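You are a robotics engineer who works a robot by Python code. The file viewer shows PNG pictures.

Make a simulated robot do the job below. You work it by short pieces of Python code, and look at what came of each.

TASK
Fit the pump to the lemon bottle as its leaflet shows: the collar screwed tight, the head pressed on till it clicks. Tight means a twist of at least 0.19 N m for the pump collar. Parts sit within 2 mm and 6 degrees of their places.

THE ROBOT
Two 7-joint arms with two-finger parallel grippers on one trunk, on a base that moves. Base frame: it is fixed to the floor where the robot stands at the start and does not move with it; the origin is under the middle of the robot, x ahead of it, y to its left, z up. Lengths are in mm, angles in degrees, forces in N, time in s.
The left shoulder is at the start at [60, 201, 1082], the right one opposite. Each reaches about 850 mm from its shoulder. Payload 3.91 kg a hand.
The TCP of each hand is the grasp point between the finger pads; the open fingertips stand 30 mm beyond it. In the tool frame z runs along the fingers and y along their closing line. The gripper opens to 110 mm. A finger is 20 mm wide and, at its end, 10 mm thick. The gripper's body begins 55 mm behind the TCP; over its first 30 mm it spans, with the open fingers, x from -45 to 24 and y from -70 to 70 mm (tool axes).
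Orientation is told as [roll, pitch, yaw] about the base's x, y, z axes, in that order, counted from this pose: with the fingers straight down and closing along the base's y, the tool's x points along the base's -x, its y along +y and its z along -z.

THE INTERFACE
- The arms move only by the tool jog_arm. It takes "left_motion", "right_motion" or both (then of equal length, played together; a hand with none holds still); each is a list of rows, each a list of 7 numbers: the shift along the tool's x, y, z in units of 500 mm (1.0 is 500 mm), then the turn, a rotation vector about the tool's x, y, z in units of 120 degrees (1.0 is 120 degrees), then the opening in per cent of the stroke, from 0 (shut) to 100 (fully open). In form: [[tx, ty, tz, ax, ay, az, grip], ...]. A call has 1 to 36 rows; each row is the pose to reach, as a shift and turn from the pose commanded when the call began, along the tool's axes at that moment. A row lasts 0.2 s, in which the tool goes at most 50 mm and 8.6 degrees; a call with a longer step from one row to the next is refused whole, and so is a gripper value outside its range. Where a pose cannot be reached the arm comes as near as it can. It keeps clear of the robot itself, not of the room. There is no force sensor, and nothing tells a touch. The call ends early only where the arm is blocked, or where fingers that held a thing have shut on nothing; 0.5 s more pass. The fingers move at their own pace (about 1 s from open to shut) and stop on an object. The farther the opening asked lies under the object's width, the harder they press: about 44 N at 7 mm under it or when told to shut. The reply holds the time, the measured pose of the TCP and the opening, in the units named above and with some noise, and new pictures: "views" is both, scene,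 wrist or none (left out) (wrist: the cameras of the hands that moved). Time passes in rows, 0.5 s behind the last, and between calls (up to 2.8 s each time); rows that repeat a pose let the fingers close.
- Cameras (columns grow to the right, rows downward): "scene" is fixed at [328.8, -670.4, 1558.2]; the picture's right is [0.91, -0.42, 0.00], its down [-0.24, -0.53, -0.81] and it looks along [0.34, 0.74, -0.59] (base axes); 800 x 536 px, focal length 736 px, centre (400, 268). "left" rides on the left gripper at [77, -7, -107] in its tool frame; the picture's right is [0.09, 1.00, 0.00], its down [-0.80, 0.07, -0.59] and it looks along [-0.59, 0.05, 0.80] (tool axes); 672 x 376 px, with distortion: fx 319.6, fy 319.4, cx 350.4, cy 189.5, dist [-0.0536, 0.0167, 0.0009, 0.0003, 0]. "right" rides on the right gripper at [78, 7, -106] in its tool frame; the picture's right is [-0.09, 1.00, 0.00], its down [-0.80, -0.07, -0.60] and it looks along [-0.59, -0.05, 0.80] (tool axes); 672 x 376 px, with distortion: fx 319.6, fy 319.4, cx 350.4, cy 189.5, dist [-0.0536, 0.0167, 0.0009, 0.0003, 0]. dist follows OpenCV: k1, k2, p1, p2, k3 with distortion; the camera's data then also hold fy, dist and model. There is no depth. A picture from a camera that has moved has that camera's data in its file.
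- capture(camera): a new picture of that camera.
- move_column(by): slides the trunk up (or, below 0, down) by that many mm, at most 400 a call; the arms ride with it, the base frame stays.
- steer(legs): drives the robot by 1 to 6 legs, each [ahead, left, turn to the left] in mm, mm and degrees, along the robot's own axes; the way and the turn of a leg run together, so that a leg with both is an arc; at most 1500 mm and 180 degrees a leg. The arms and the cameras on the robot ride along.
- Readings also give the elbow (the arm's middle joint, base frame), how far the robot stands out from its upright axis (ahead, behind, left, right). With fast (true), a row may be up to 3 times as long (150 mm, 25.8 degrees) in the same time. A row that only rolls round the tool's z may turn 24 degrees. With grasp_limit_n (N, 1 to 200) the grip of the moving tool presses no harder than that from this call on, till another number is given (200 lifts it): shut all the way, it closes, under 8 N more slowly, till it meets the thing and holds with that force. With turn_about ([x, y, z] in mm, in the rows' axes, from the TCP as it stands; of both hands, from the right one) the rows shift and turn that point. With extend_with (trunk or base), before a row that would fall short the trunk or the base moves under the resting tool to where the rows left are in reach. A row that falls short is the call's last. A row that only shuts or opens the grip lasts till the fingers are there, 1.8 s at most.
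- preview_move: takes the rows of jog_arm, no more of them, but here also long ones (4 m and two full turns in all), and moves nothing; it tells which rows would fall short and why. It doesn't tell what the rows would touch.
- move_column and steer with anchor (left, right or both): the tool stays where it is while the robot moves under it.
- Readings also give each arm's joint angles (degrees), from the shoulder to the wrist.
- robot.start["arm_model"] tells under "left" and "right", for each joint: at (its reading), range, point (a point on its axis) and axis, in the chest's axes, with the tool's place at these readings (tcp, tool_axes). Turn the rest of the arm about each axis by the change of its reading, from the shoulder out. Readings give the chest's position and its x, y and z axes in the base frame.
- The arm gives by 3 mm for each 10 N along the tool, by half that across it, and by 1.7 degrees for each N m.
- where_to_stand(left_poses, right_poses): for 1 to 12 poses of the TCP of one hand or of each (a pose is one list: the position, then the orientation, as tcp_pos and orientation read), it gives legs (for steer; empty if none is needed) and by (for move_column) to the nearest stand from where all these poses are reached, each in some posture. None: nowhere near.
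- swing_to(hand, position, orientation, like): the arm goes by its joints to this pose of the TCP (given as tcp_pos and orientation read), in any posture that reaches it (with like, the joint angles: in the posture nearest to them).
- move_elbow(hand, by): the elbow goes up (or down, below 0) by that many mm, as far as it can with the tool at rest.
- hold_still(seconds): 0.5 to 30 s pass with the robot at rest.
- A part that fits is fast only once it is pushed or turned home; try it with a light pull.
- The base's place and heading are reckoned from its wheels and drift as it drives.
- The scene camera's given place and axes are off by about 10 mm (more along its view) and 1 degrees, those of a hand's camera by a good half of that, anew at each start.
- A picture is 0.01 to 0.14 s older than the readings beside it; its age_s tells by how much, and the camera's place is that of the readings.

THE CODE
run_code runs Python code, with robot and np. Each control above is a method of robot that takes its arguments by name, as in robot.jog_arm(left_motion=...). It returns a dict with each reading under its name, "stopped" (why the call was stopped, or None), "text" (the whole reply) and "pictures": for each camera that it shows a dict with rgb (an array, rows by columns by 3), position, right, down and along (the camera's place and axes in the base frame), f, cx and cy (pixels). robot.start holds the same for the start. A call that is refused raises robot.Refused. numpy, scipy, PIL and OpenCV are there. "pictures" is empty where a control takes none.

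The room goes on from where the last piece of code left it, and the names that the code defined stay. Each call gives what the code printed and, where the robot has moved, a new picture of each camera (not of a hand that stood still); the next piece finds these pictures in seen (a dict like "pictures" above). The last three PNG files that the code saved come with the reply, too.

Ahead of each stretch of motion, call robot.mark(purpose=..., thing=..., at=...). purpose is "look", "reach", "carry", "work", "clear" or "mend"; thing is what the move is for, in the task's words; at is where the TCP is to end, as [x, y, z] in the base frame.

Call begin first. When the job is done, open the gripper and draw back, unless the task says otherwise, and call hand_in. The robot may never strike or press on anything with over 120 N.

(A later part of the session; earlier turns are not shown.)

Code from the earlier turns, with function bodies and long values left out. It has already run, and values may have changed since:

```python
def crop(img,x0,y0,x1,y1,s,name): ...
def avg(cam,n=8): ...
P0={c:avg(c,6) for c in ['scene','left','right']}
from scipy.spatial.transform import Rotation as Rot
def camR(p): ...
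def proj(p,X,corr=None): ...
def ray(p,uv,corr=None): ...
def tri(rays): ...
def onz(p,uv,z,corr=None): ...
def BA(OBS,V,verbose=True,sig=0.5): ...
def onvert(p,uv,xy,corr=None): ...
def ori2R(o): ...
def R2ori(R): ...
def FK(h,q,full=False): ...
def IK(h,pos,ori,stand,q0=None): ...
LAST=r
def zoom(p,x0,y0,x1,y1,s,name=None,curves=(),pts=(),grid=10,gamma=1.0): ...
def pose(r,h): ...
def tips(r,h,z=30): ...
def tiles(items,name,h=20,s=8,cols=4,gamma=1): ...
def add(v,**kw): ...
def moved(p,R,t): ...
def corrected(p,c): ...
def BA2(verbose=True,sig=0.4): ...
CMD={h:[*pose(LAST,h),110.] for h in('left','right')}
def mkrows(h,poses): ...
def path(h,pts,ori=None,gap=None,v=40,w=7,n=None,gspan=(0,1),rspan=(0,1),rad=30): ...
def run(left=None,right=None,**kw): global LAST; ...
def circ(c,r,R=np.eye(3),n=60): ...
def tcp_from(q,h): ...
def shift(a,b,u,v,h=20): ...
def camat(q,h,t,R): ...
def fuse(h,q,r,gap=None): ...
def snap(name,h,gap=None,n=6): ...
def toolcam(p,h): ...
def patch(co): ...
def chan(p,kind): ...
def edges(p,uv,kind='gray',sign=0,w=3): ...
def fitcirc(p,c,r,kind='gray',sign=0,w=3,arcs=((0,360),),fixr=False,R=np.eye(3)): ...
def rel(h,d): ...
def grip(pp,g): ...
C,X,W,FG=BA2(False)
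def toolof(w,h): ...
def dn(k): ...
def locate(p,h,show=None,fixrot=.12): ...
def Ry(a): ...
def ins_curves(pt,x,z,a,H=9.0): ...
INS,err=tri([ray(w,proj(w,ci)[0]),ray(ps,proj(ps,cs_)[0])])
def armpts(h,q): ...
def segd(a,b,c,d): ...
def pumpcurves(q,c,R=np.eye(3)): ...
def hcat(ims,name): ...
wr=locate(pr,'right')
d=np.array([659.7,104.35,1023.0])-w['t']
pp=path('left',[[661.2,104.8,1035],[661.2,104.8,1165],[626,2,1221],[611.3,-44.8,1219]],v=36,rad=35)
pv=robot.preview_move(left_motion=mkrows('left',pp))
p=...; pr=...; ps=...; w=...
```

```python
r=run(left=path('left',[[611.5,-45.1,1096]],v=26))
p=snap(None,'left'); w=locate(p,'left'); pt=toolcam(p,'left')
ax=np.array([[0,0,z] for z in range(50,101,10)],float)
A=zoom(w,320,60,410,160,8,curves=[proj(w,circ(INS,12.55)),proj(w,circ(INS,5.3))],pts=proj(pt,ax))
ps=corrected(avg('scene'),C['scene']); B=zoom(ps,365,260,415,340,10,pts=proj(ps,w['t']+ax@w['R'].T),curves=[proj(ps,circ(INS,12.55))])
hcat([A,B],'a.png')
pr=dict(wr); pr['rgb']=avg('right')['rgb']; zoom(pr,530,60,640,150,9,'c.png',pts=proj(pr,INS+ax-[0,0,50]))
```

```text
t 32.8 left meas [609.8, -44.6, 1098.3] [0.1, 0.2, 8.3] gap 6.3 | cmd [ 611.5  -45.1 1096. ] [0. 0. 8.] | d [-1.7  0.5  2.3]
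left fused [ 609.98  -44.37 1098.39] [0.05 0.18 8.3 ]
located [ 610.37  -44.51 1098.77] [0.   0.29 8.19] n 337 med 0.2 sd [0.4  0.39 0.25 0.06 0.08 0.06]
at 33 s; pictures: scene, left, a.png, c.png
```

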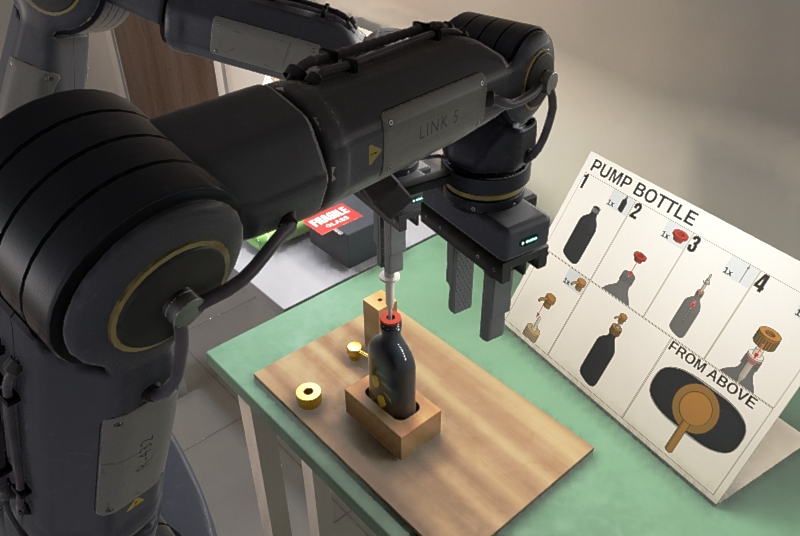

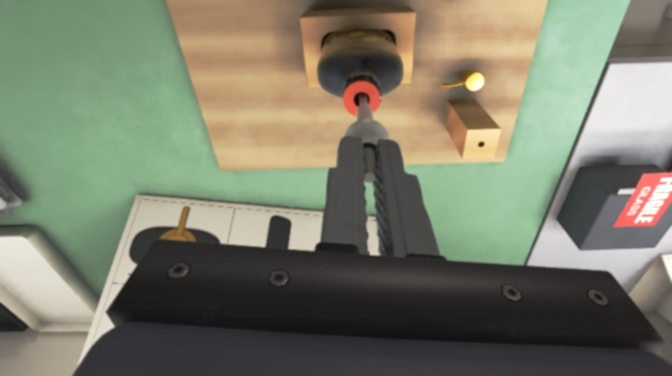

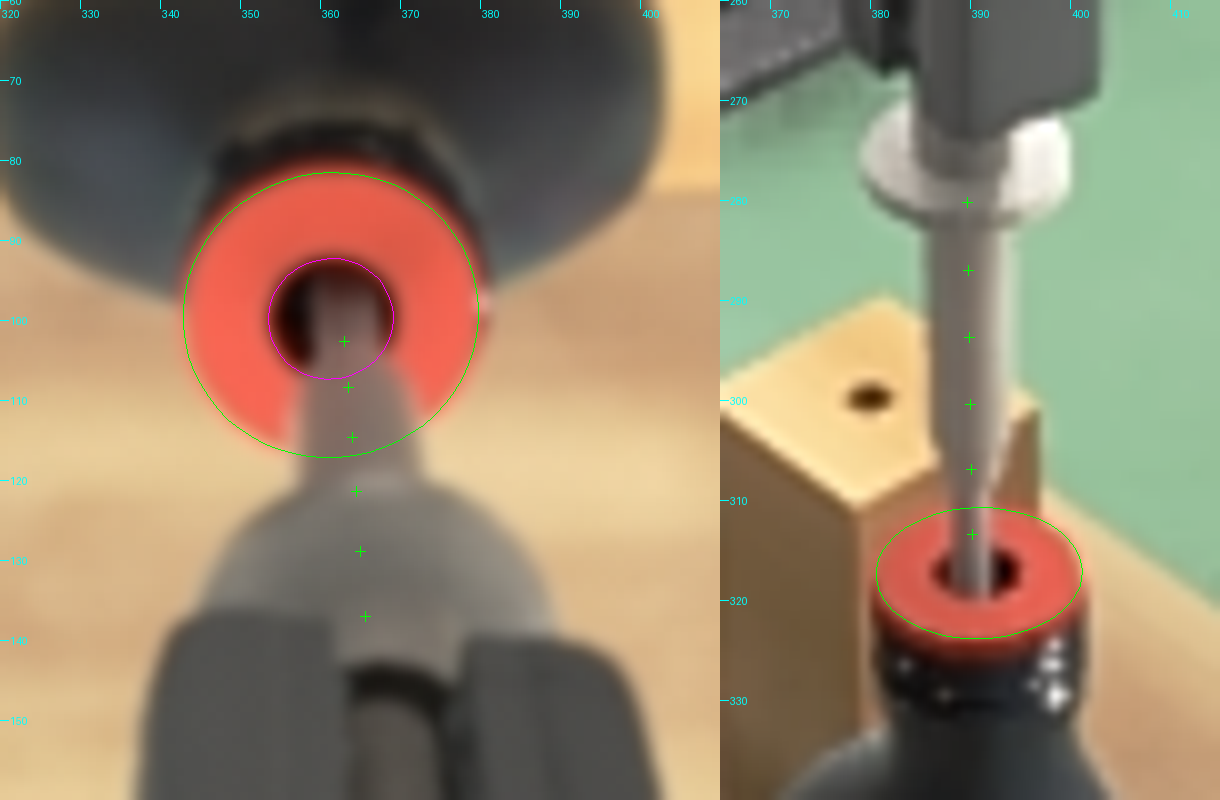

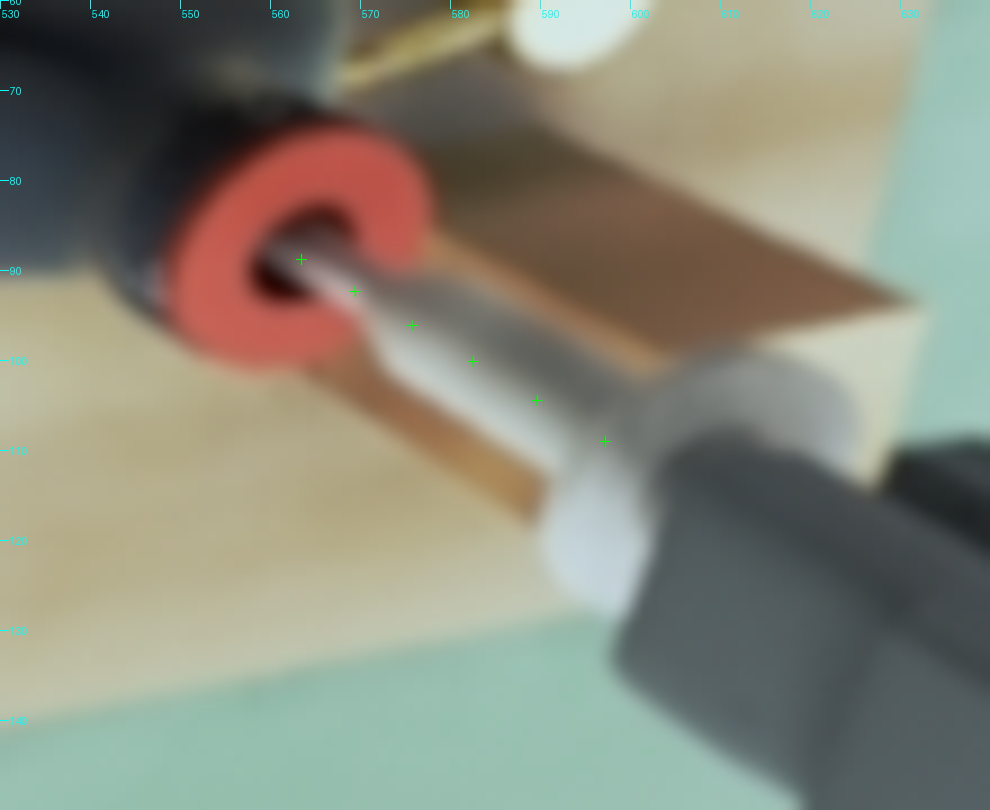

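```python
r=run(left=path('left',[[611.8,-46.1,1089],[611.9,-46.1,1036]],v=10,rad=3))
p=snap(None,'left'); w=locate(p,'left'); pt=toolcam(p,'left')
A=zoom(w,320,90,410,190,8,curves=pumpcurves(w,INS+[0,0,2])[:4],gamma=.8)
ps=corrected(avg('scene'),C['scene']); B=zoom(ps,365,275,415,345,11,curves=[proj(ps,circ(INS+[0,0,2],12.4))])
hcat([A,B],'a.png')
pr=dict(wr); pr['rgb']=avg('right')['rgb']; zoom(pr,530,60,610,130,11,'c.png',curves=[proj(pr,circ(INS+[0,0,2],12.4))])
```

```text
t 34.7 left meas [611.5, -46.6, 1040.4] [0.0, 0.2, 8.3] gap 6.3 | cmd [ 611.9  -46.1 1036. ] [0. 0. 8.] | d [-0.4 -0.5  4.4]
left fused [ 610.9   -46.59 1039.72] [-0.05  0.16  8.27]
located [ 610.08  -45.64 1039.84] [-0.01  0.28  8.2 ] n 387 med 0.21 sd [0.29 0.29 0.18 0.05 0.07 0.06]
at 35 s; pictures: scene, left, a.png, c.png
```

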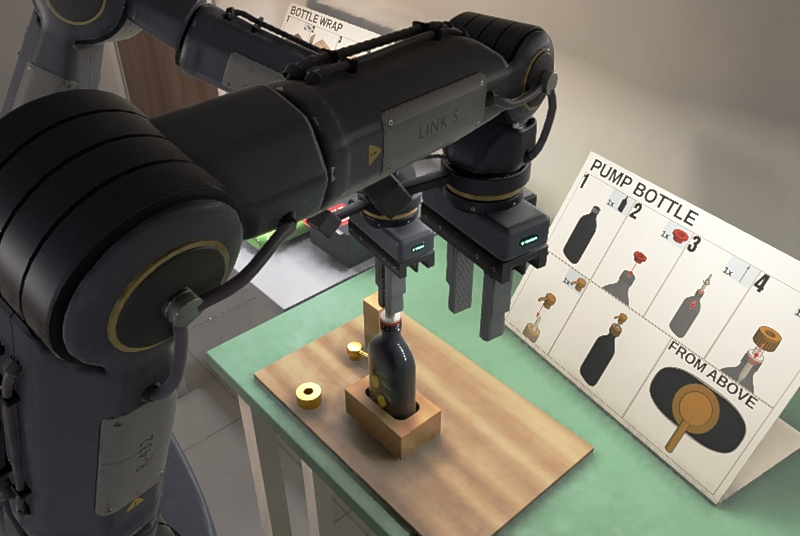

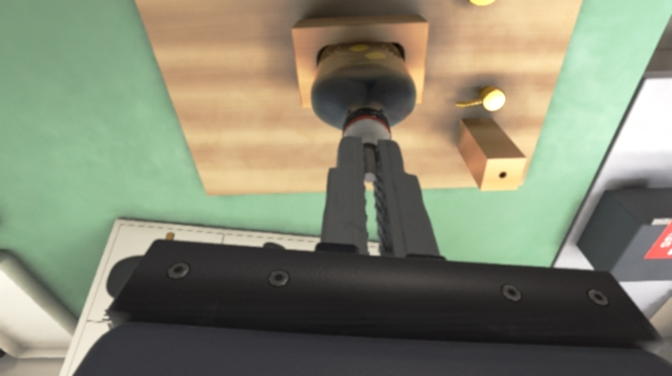

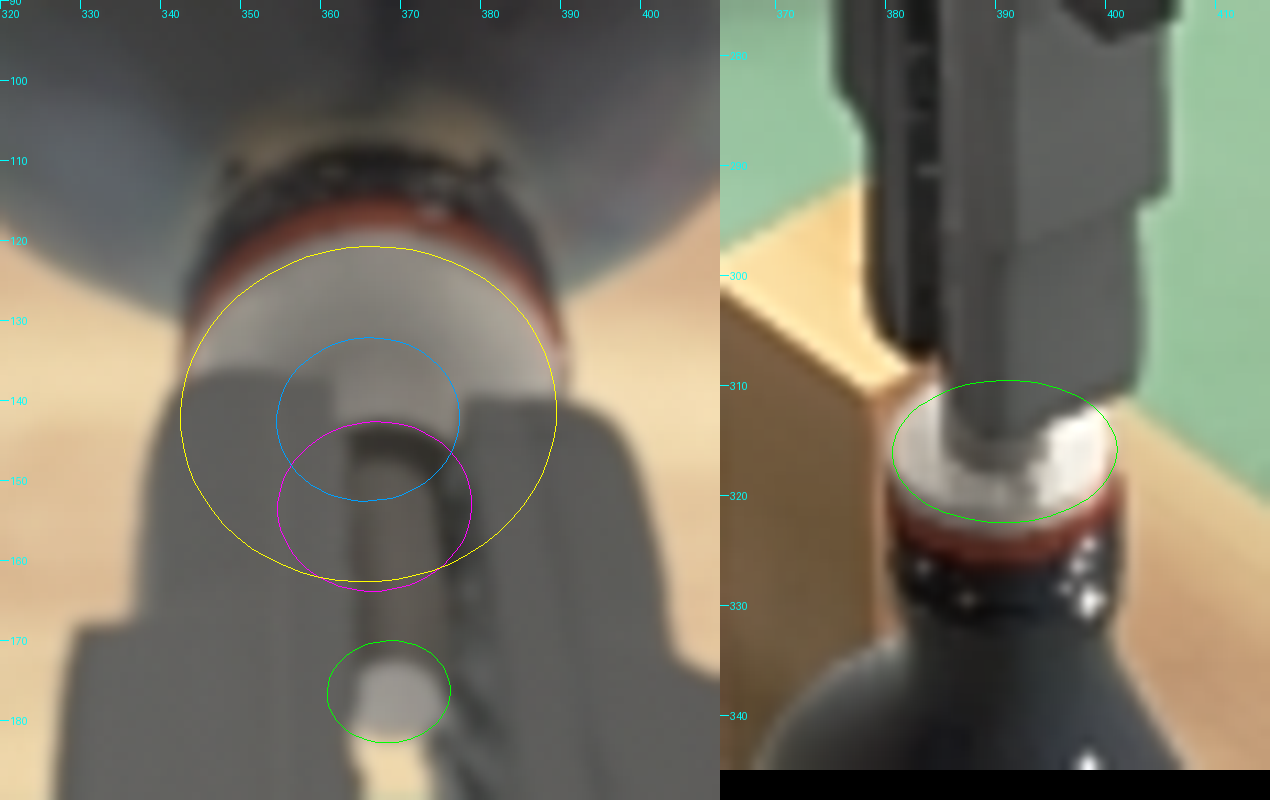

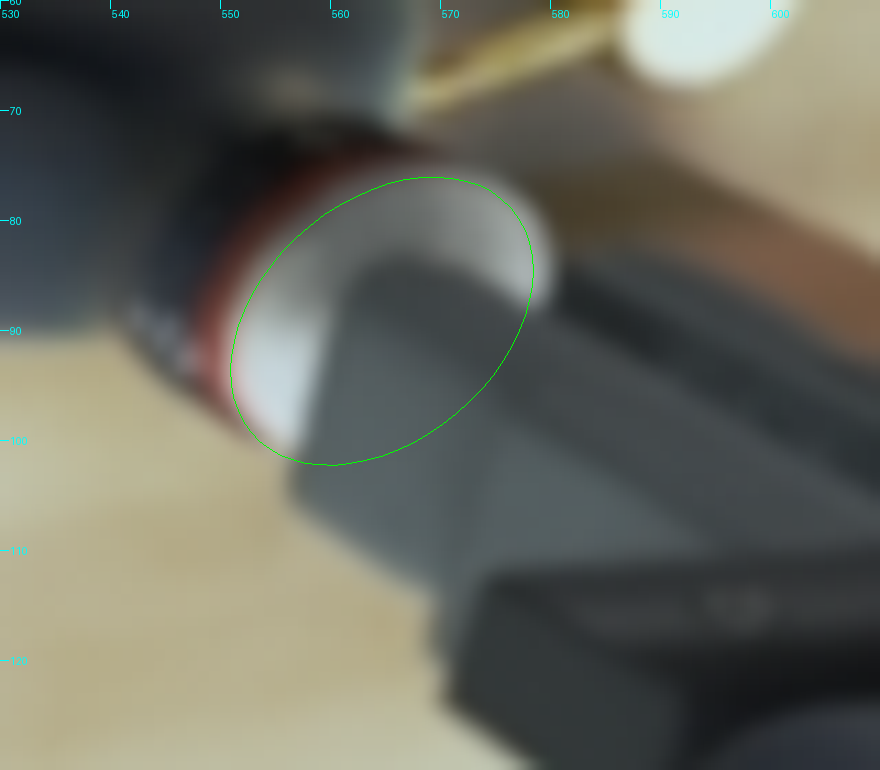

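```python
print(LAST['text'])
def boxc(q,t,R,xr,yr,z): return proj(q,t+np.array([[xr[0],yr[0],z],[xr[1],yr[0],z],[xr[1],yr[1],z],[xr[0],yr[1],z],[xr[0],yr[0],z]])@R.T)
t1,R1=toolof(W['r1'],'right'); q=W['s0']
A=zoom(q,330,140,540,330,4,curves=[boxc(q,t1,R1,(-24,24),(-60,60),-55),boxc(q,t1,R1,(-45,-24),(-20,20),-70),boxc(q,t1,R1,(-26,26),(-62,62),-100),proj(q,circ(t1+R1@[0,0,-135],38)),boxc(q,t1,R1,(60,105),(-14,28),-120)])
t0_,R0_=toolof(W['r0'],'right'); q=corrected(P0['scene'],C['scene'])
B=zoom(q,80,160,310,350,4,curves=[boxc(q,t0_,R0_,(-24,24),(-60,60),-55),boxc(q,t0_,R0_,(-45,-24),(-20,20),-70),boxc(q,t0_,R0_,(-26,26),(-62,62),-100),proj(q,circ(t0_+R0_@[0,0,-135],38)),boxc(q,t0_,R0_,(60,105),(-14,28),-120)])
hcat([A,B],'a.png')
COL=X['collar']; HD=X['head']; print(COL,HD)
def Rz(a): return Rot.from_euler('z',a,degrees=True).as_matrix()
BY=np.degrees(np.arctan2(*(X['bD']+X['bA']-X['bB']-X['bC'])[[1,0]]))-90; print('board yaw',BY, np.degrees(np.arctan2(*(X['hNL']-X['hNR'])[[1,0]]))-90)
a=np.linspace(0,2*np.pi,100); BOT=np.c_[16.5*np.sign(np.cos(a))*abs(np.cos(a))**.75,36*np.sign(np.sin(a))*abs(np.sin(a))**.75,0*a]@Rz(BY).T+[610.3,-45,0]
zoom(ps,285,330,425,420,10,'b.png',curves=[proj(ps,circ(COL,16)),proj(ps,circ(dn('collar'),16)),proj(ps,circ(COL,6.5)),proj(ps,circ(HD,11)),proj(ps,circ(HD-[0,0,10],11)),proj(ps,circ(dn('head'),7.5)),proj(ps,BOT+[0,0,852])])
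zoom(w,440,70,520,130,14,'c.png',curves=[proj(w,circ(HD,11)),proj(w,circ(HD-[0,0,10],11)),proj(w,circ(dn('head'),7.5))])
WPUMP=w
def rectd(P,xr,yr): return np.hypot(np.maximum(0,np.maximum(xr[0]-P[:,0],P[:,0]-xr[1])),np.maximum(0,np.maximum(yr[0]-P[:,1],P[:,1]-yr[1]))).min()
for yaw in range(-60,121,15):
    P=(BOT-COL)@ori2R([0,0,yaw]); print(yaw,round(rectd(P,(-45,24),(-70,70))),round(rectd(P,(-26,26),(-62,62))),round(rectd(P,(55,105),(-30,16))))
```

```text
time: 34.7
left_tcp_pos: [611.5, -46.6, 1040.4]
left_orientation: [0.0, 0.2, 8.3]
left_finger_gap: 6.3
left_joint angles: [-34.3, 38.3, -2.5, 87.5, -16.7, 66.2, 41.1]
left_elbow: [370.3, 110.8, 1372.3]
right_tcp_pos: [603.7, -247.2, 1170.2]
right_orientation: [0.1, -0.1, 7.9]
right_finger_gap: 35.4
right_joint angles: [-10.7, 10.4, 5.9, 89.8, -20.4, 85.9, 19.1]
right_elbow: [324.0, -389.9, 1396.9]
left joints allow a turn about the tool's z of: [240.0, -190.0]
trunk travel left (down, up): [-526.0, 64.0]
robot x, y, heading: [164.6, -101.2, 8.0]
stands out: [505.0, 287.0, 297.0, 377.0]
chest position: [164.7, -102.2, 1081.9]
chest axes: [[0.9907, 0.136, -0.0017], [-0.136, 0.9907, 0.0006], [0.0017, -0.0003, 1.0]]
[520.69  40.46 828.55] [613.1   97.02 831.05]
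board yaw 16.447428490855827 16.607166108486325
-60 38 57 140
-45 45 64 145
-30 45 64 145
-15 38 57 139
0 24 43 129
15 9 30 117
30 13 24 103
45 20 28 87
60 20 28 71
75 17 24 55
90 29 30 39
105 46 44 18
120 59 57 0
at 35 s; pictures: a.png, b.png, c.png
```

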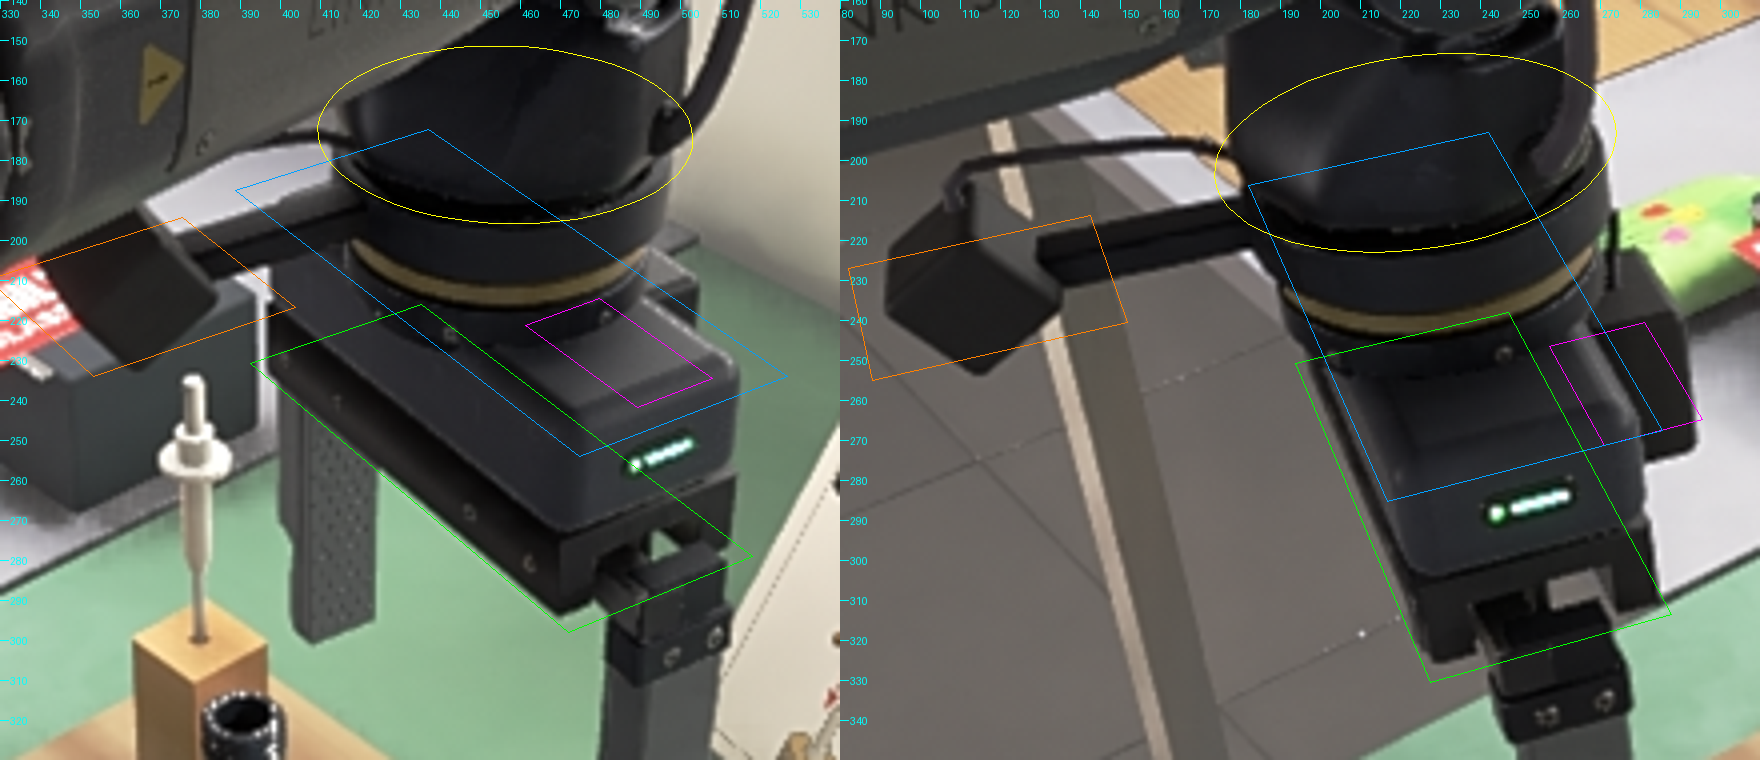

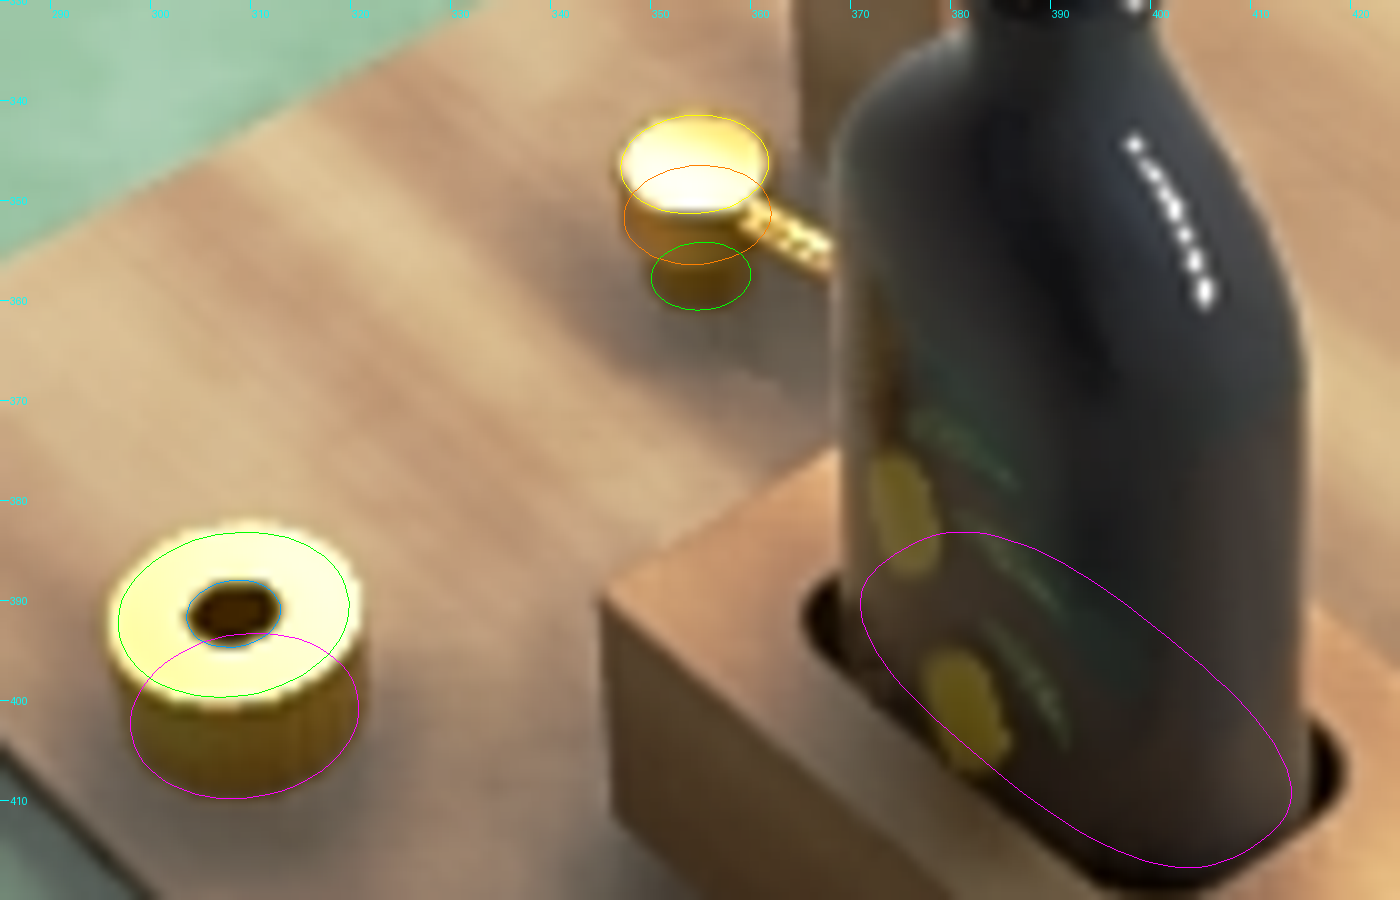

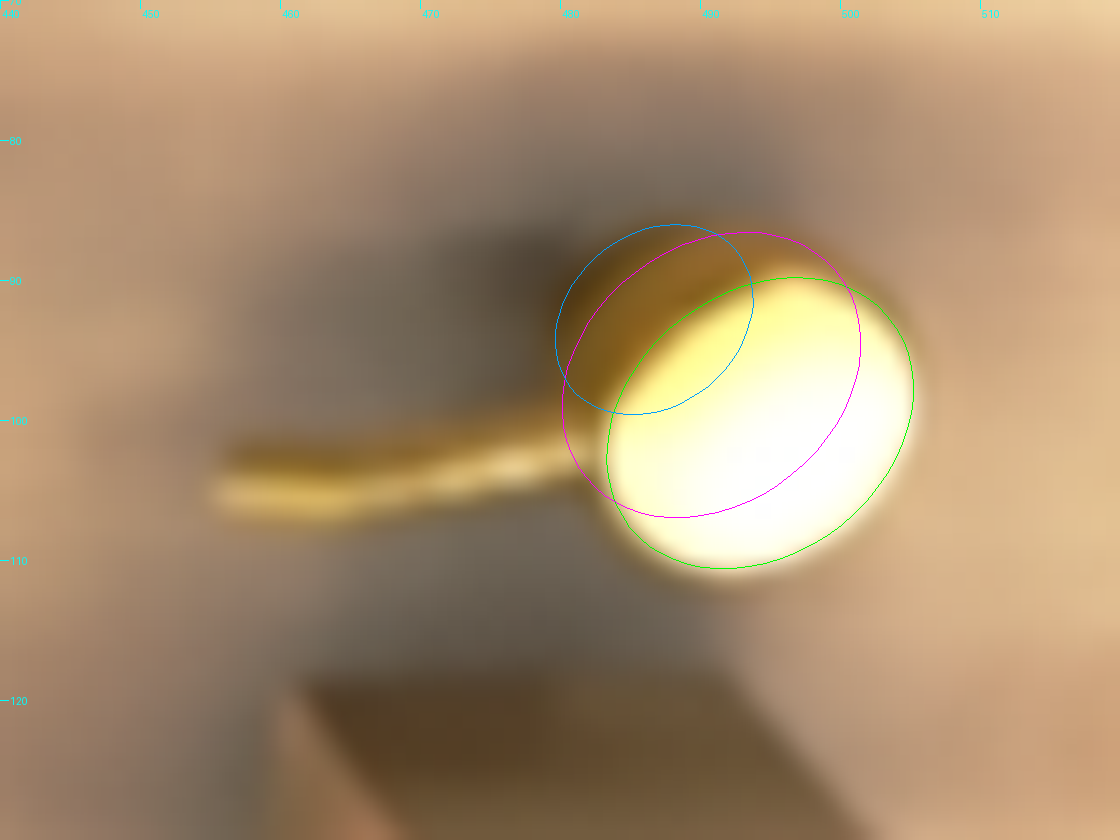

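```python
def chain(h,*specs):
    save=list(CMD[h]); out=[]
    for s in specs:
        seg=path(h,**s) if isinstance(s,dict) else s
        out+=seg; CMD[h]=[np.array(seg[-1][0],float),seg[-1][1],seg[-1][2]]
    CMD[h]=save; return out
c0,Rl,_=CMD['left']
robot.mark(purpose='clear',thing='pump',at=[611.9,-46.1,1072])
r=run(left=chain('left',[(c0,Rl,26)],dict(pts=[[611.9,-46.1,1070]],gap=36,v=22)))
p=snap('l4','left',36); w=locate(p,'left'); W4=w
PF=np.array([610.2,-45.3,995.7])
A=zoom(w,320,80,410,180,8,curves=pumpcurves(w,PF)[:4],gamma=.8)
ps=corrected(avg('scene'),C['scene']); PS4=ps; B=zoom(ps,365,275,415,345,11,curves=pumpcurves(ps,PF)[:4])
hcat([A,B],'a.png')
pp=path('left',[[600,-34,1080],[516,45,1065],[521.8,40.5,876]],ori=[0,0,80],gap=54,rspan=(0,.65),gspan=(0,.5),rad=50,w=8)
print(len(pp),robot.preview_move(left_motion=mkrows('left',pp))['text'])
for t,R,g in pp: print(t,R2ori(R)[2].round())
```

```text
t 37.0 left meas [609.9, -46.5, 1070.4] [0.0, 0.1, 8.2] gap 36.1 | cmd [ 611.9  -46.1 1070. ] [0. 0. 8.] | d [-2.  -0.4  0.4]
left fused [ 610.87  -46.98 1070.18] [-0.05  0.09  8.27]
located [ 610.65  -46.14 1070.66] [-0.11  0.16  8.25] n 365 med 0.2 sd [0.34 0.34 0.22 0.06 0.07 0.06]
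19 every row is in reach
[ 610.53  -44.71 1071.15] 9.0
[ 606.42  -40.53 1074.6 ] 11.0
[ 598.59  -32.88 1077.04] 15.0
[ 587.11  -21.95 1076.8 ] 21.0
[ 572.45   -8.1  1074.97] 28.0
[ 556.89    6.55 1072.3 ] 36.0
[ 541.52   21.   1068.18] 44.0
[ 528.     33.76 1057.7 ] 52.0
[ 519.7    41.65 1039.76] 59.0
[ 517.55   43.78 1018.55] 67.0
[518.09  43.38 997.03] 75.0
[518.75  42.87 975.51] 80.0
[519.41  42.36 954.  ] 80.0
[520.07  41.84 932.48] 80.0
[520.69  41.36 912.24] 80.0
[521.17  40.99 896.38] 80.0
[521.52  40.72 885.06] 80.0
[521.73  40.55 878.26] 80.0
[521.8  40.5 876. ] 80.0
at 37 s; pictures: scene, left, a.png
```

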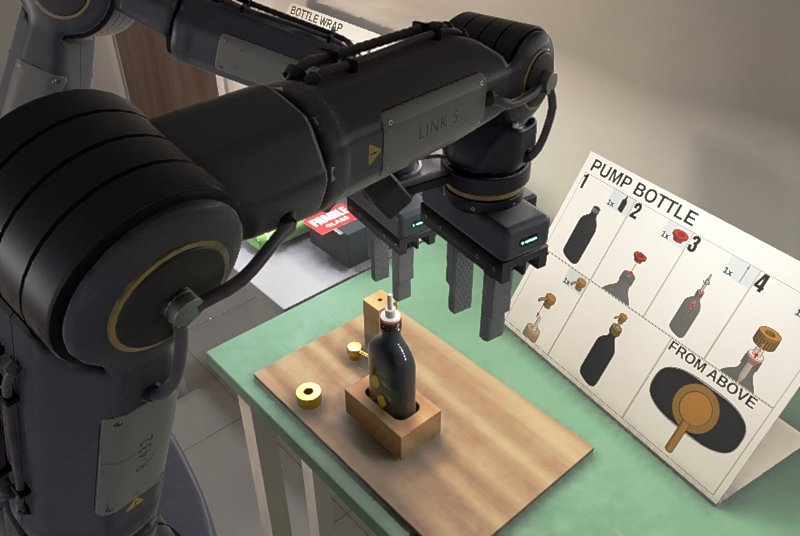

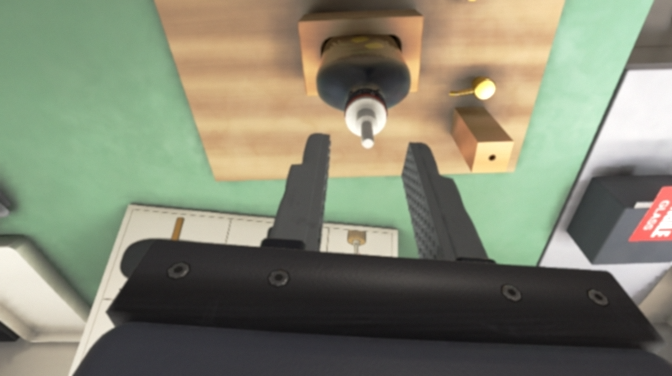

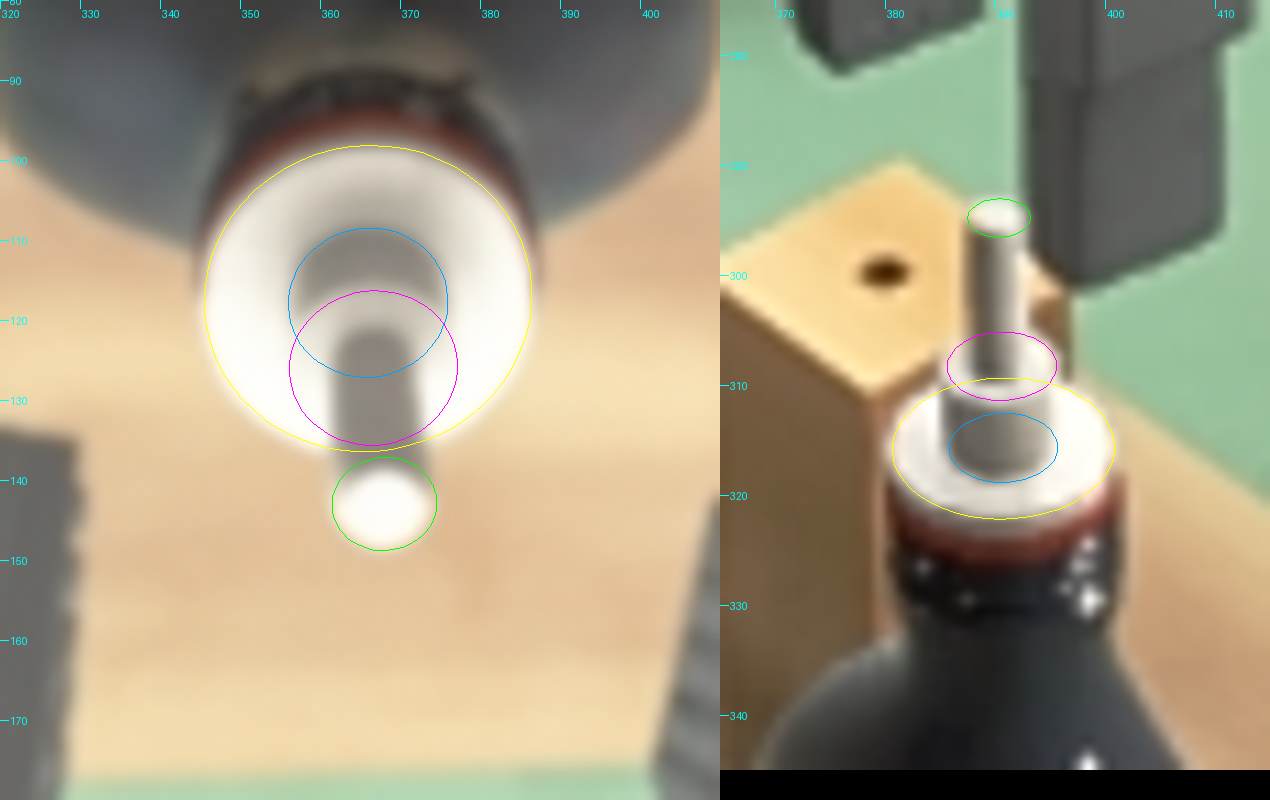

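```python
robot.mark(purpose='reach',thing='pump collar',at=[520.7,40.5,843.6])
r=run(left=pp); print(r['left_joint angles'])
p=snap('l5','left',54); w=locate(p,'left')
c1,r1_,e,_=fitcirc(w,COL,6.8,'gray',1); print(c1,r1_,e)
c2,r2_,e,_=fitcirc(w,COL,17.2,'rgb',0); print(c2,r2_,e)
A=zoom(w,290,70,450,190,7,curves=[proj(w,circ(COL,17.2)),proj(w,circ(COL,6.8)),proj(w,circ(dn('collar'),17.2))])
ps=corrected(avg('scene'),C['scene']); B=zoom(ps,270,340,350,420,9,pts=proj(ps,np.array([w['t']+w['R']@[sx*9.5,sy*27.4,30.1] for sx in(1,-1) for sy in(1,-1)])))
hcat([A,B],'a.png')
```

```text
t 41.1 left meas [520.1, 40.1, 878.5] [0.0, 0.0, 80.4] gap 54.2 | cmd [521.8  40.5 876. ] [ 0.  0. 80.] | d [-1.7 -0.4  2.5]
[-34.2, 42.4, -19.6, 119.0, -12.8, 27.4, 102.9]
left fused [520.69  40.25 877.91] [ 0.01 -0.01 80.36]
located [521.91  40.5  877.7 ] [-0.05 -0.04 80.3 ] n 124 med 0.28 sd [0.12 0.16 0.38 0.11 0.08 0.1 ]
[520.93  40.7  828.55] 6.797305739640641 0.010121307175916527
[520.85  40.73 828.55] 17.260603069065844 0.05090691906152678
at 41 s; pictures: scene, left, a.png
```

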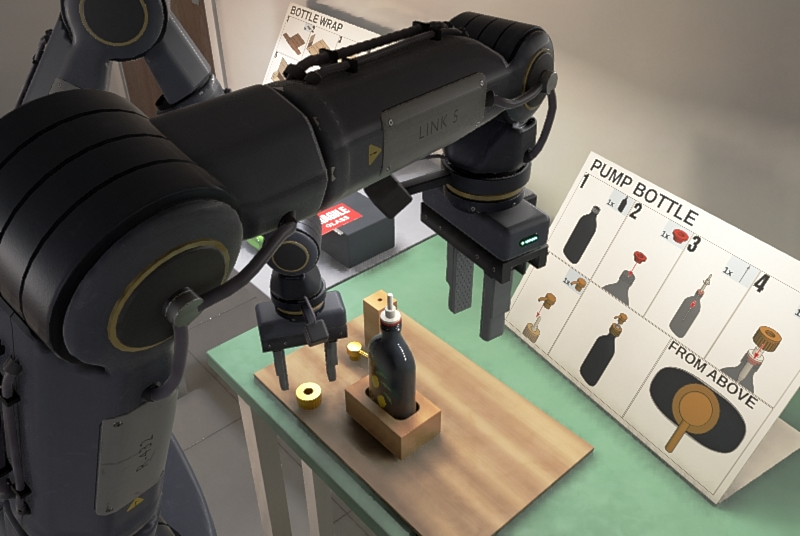

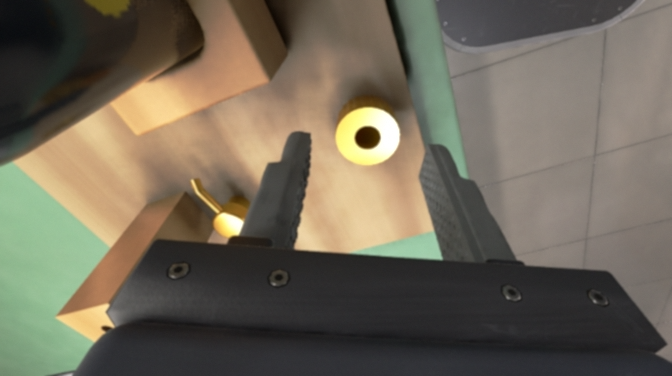

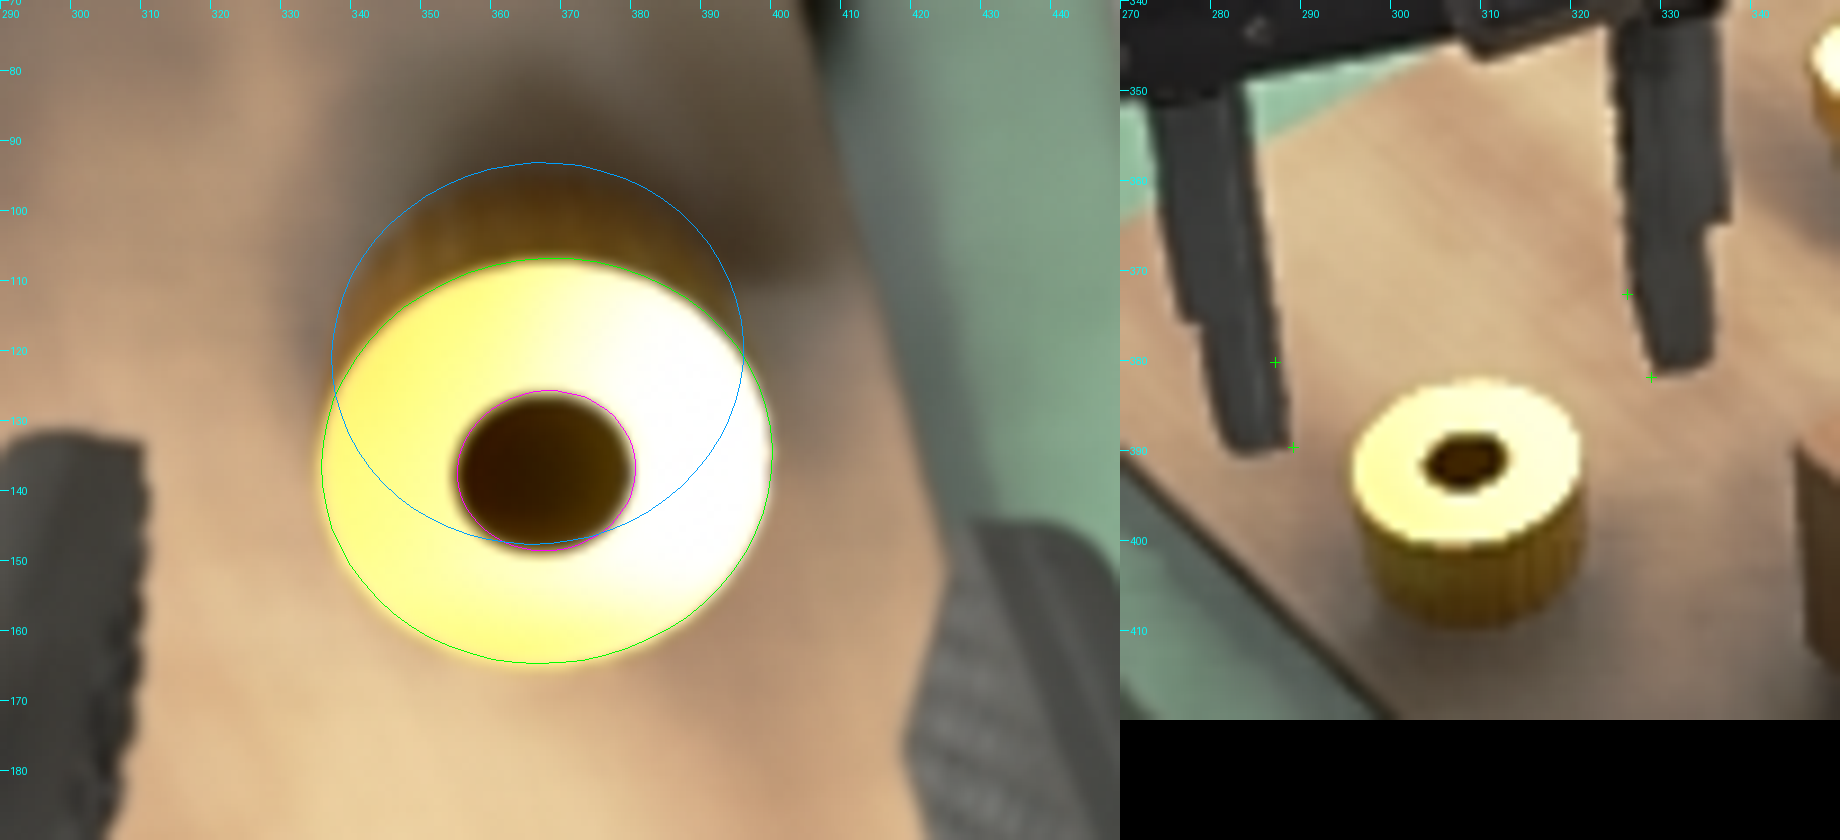

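```python
W5=w
d=np.array([c1[0],c1[1],843.5])-w['t']
pp=path('left',[CMD['left'][0]+d],gap=44,v=14)
r=run(left=grip(pp,0),grasp_limit_n=7)
p=snap(None,'left'); w=locate(p,'left'); pt=toolcam(p,'left')
zc=w['t'][2]-COL[2]; print(zc)
print(fitcirc(pt,[0,0,zc],6.8,'gray',1,w=4)[:3]); print(fitcirc(pt,[0,0,zc],17.2,'rgb',0,w=4,arcs=((-55,55),(125,235)))[:3])
A=zoom(pt,300,100,440,230,7,curves=[proj(pt,circ([0,0,zc],17.2)),proj(pt,circ([0,0,zc],6.8)),proj(pt,circ([0,0,zc+19.7],17.2))])
ps=corrected(avg('scene'),C['scene']); B=zoom(ps,270,350,350,430,9)
hcat([A,B],'a.png')
```

```text
t 43.4 left meas [519.8, 41.8, 843.5] [0.0, 0.1, 80.3] gap 32.6 | cmd [520.81  40.7  841.8 ] [ 0.  0. 80.] | d [-1.01  1.1   1.7 ]
left fused [519.58  41.15 843.76] [ 0.02  0.04 80.27]
located [519.8   40.94 842.15] [ 0.03  0.02 80.21] n 104 med 0.39 sd [0.12 0.16 0.35 0.12 0.12 0.1 ]
13.602704781629996
(array([-0.1 , -0.04, 13.6 ]), np.float64(6.865434279368138), np.float64(0.04092863566745697))
(array([-0.16,  0.01, 13.6 ]), np.float64(16.989617075351106), np.float64(0.053644578098051454))
at 43 s; pictures: scene, left, a.png
```

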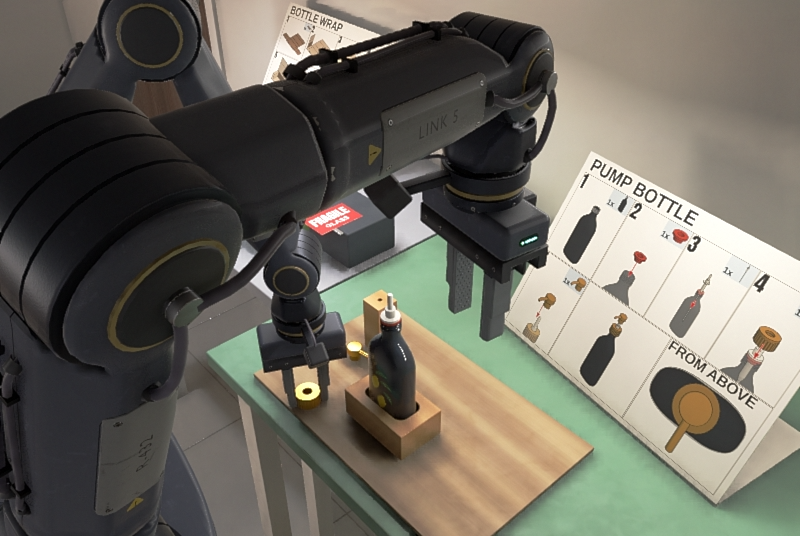

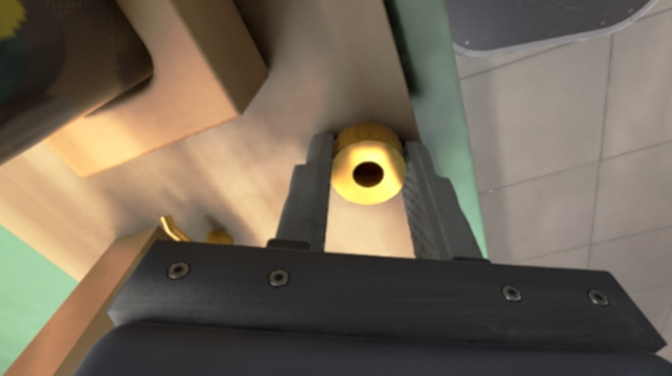

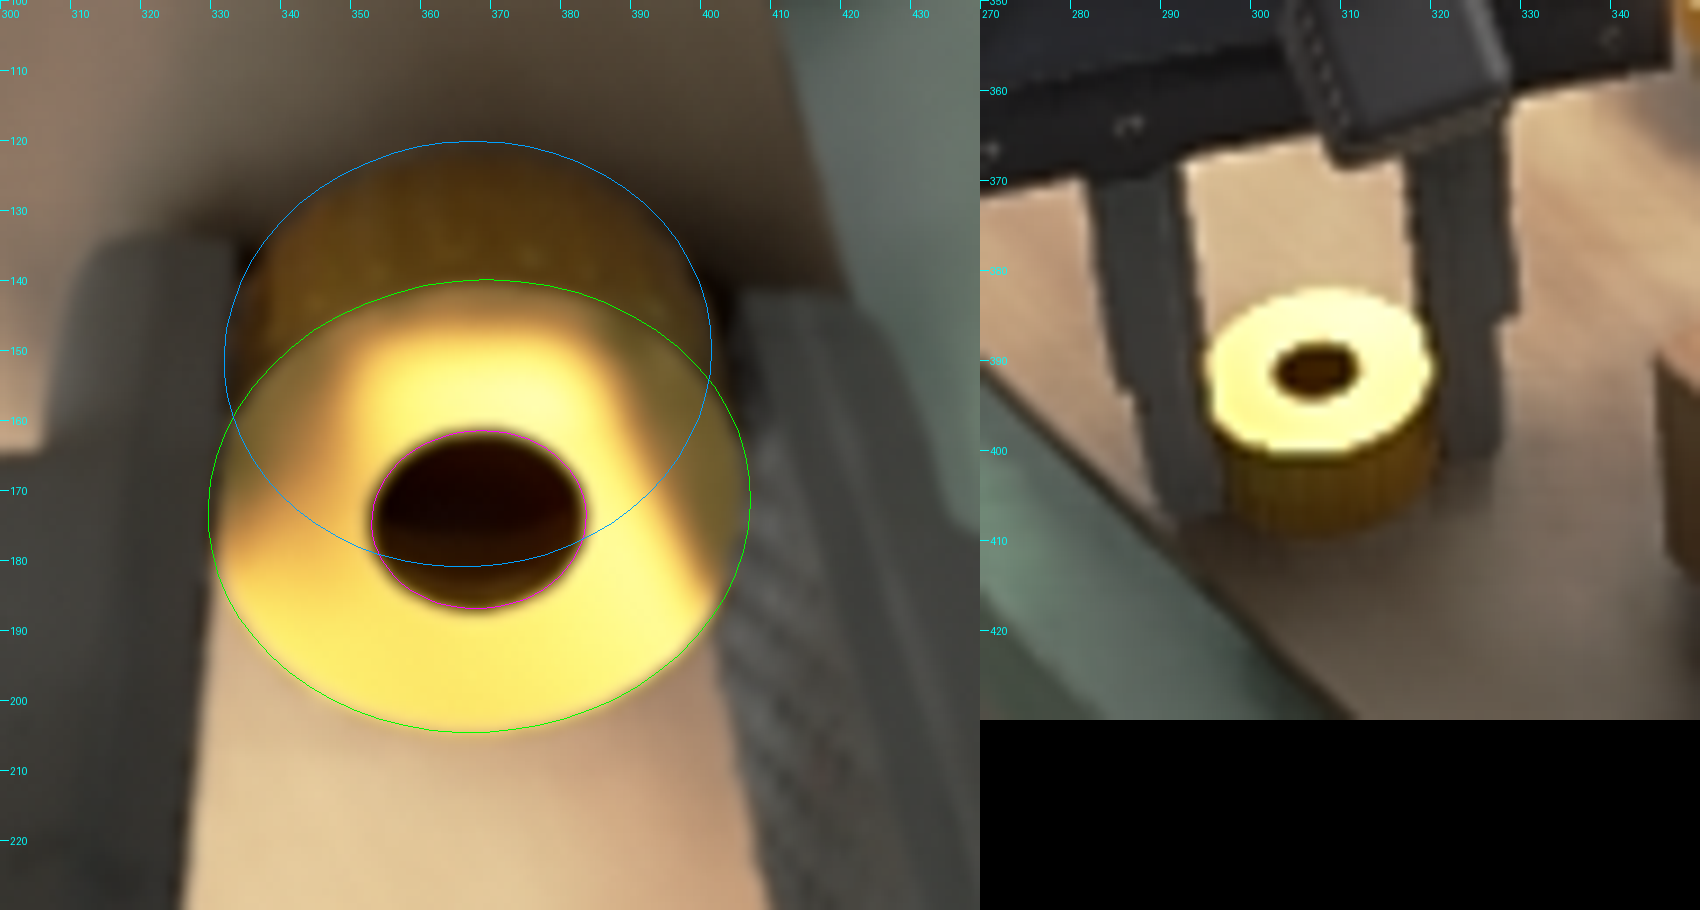

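```python
PTC=pt
pp=path('left',[[519,42,1085],[611.3,-45.2,1088],[611.3,-45.2,1045]],ori=[0,0,130],rspan=(.35,.92),rad=40,w=8,v=36)
for t,R,g in pp: print(t,R2ori(R)[2].round())
pv=robot.preview_move(left_motion=mkrows('left',pp))['text']; print(pv)
assert 'every row' in pv
robot.mark(purpose='carry',thing='pump collar',at=[610.3,-45.2,1015])
r=run(left=pp); print(r['left_joint angles'])
p=snap('l6','left'); w=locate(p,'left'); pt=toolcam(p,'left')
A=zoom(w,300,90,440,220,7,curves=pumpcurves(w,PF)[:4],gamma=.8)
ps=corrected(avg('scene'),C['scene']); B=zoom(ps,360,265,420,345,11,curves=pumpcurves(ps,PF)[:4]+[proj(ps,circ(w['t']+w['R']@[0,0,13.6],17.2))])
hcat([A,B],'a.png')
```

```text
[520.78  40.72 846.39] 80.0
[520.68  40.8  860.16] 80.0
[520.51  40.92 883.11] 80.0
[520.27  41.09 914.96] 80.0
[520.01  41.27 949.39] 80.0
[519.75  41.46 983.81] 81.0
[ 519.5    41.64 1018.24] 89.0
[ 519.56   41.52 1052.66] 97.0
[ 531.91   29.82 1080.84] 105.0
[ 556.35    6.71 1086.21] 113.0
[ 581.37  -16.92 1087.03] 120.0
[ 604.03  -38.33 1082.3 ] 128.0
[ 611.3   -45.2  1063.36] 130.0
[ 611.3   -45.2  1049.59] 130.0
[ 611.3  -45.2 1045. ] 130.0
every row is in reach
t 46.7 left meas [609.9, -44.3, 1046.0] [0.1, 0.1, 130.2] gap 32.9 | cmd [ 611.3  -45.2 1045. ] [  0.   0. 130.] | d [-1.4  0.9  1. ]
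[-49.7, 40.1, -25.6, 87.2, -1.5, 65.3, 151.4]
left fused [ 610.1   -45.2  1046.11] [  0.04   0.04 130.21]
located [ 610.5   -44.69 1045.37] [  0.18  -0.05 130.16] n 256 med 0.2 sd [0.42 0.43 0.35 0.08 0.08 0.07]
at 47 s; pictures: scene, left, a.png
```

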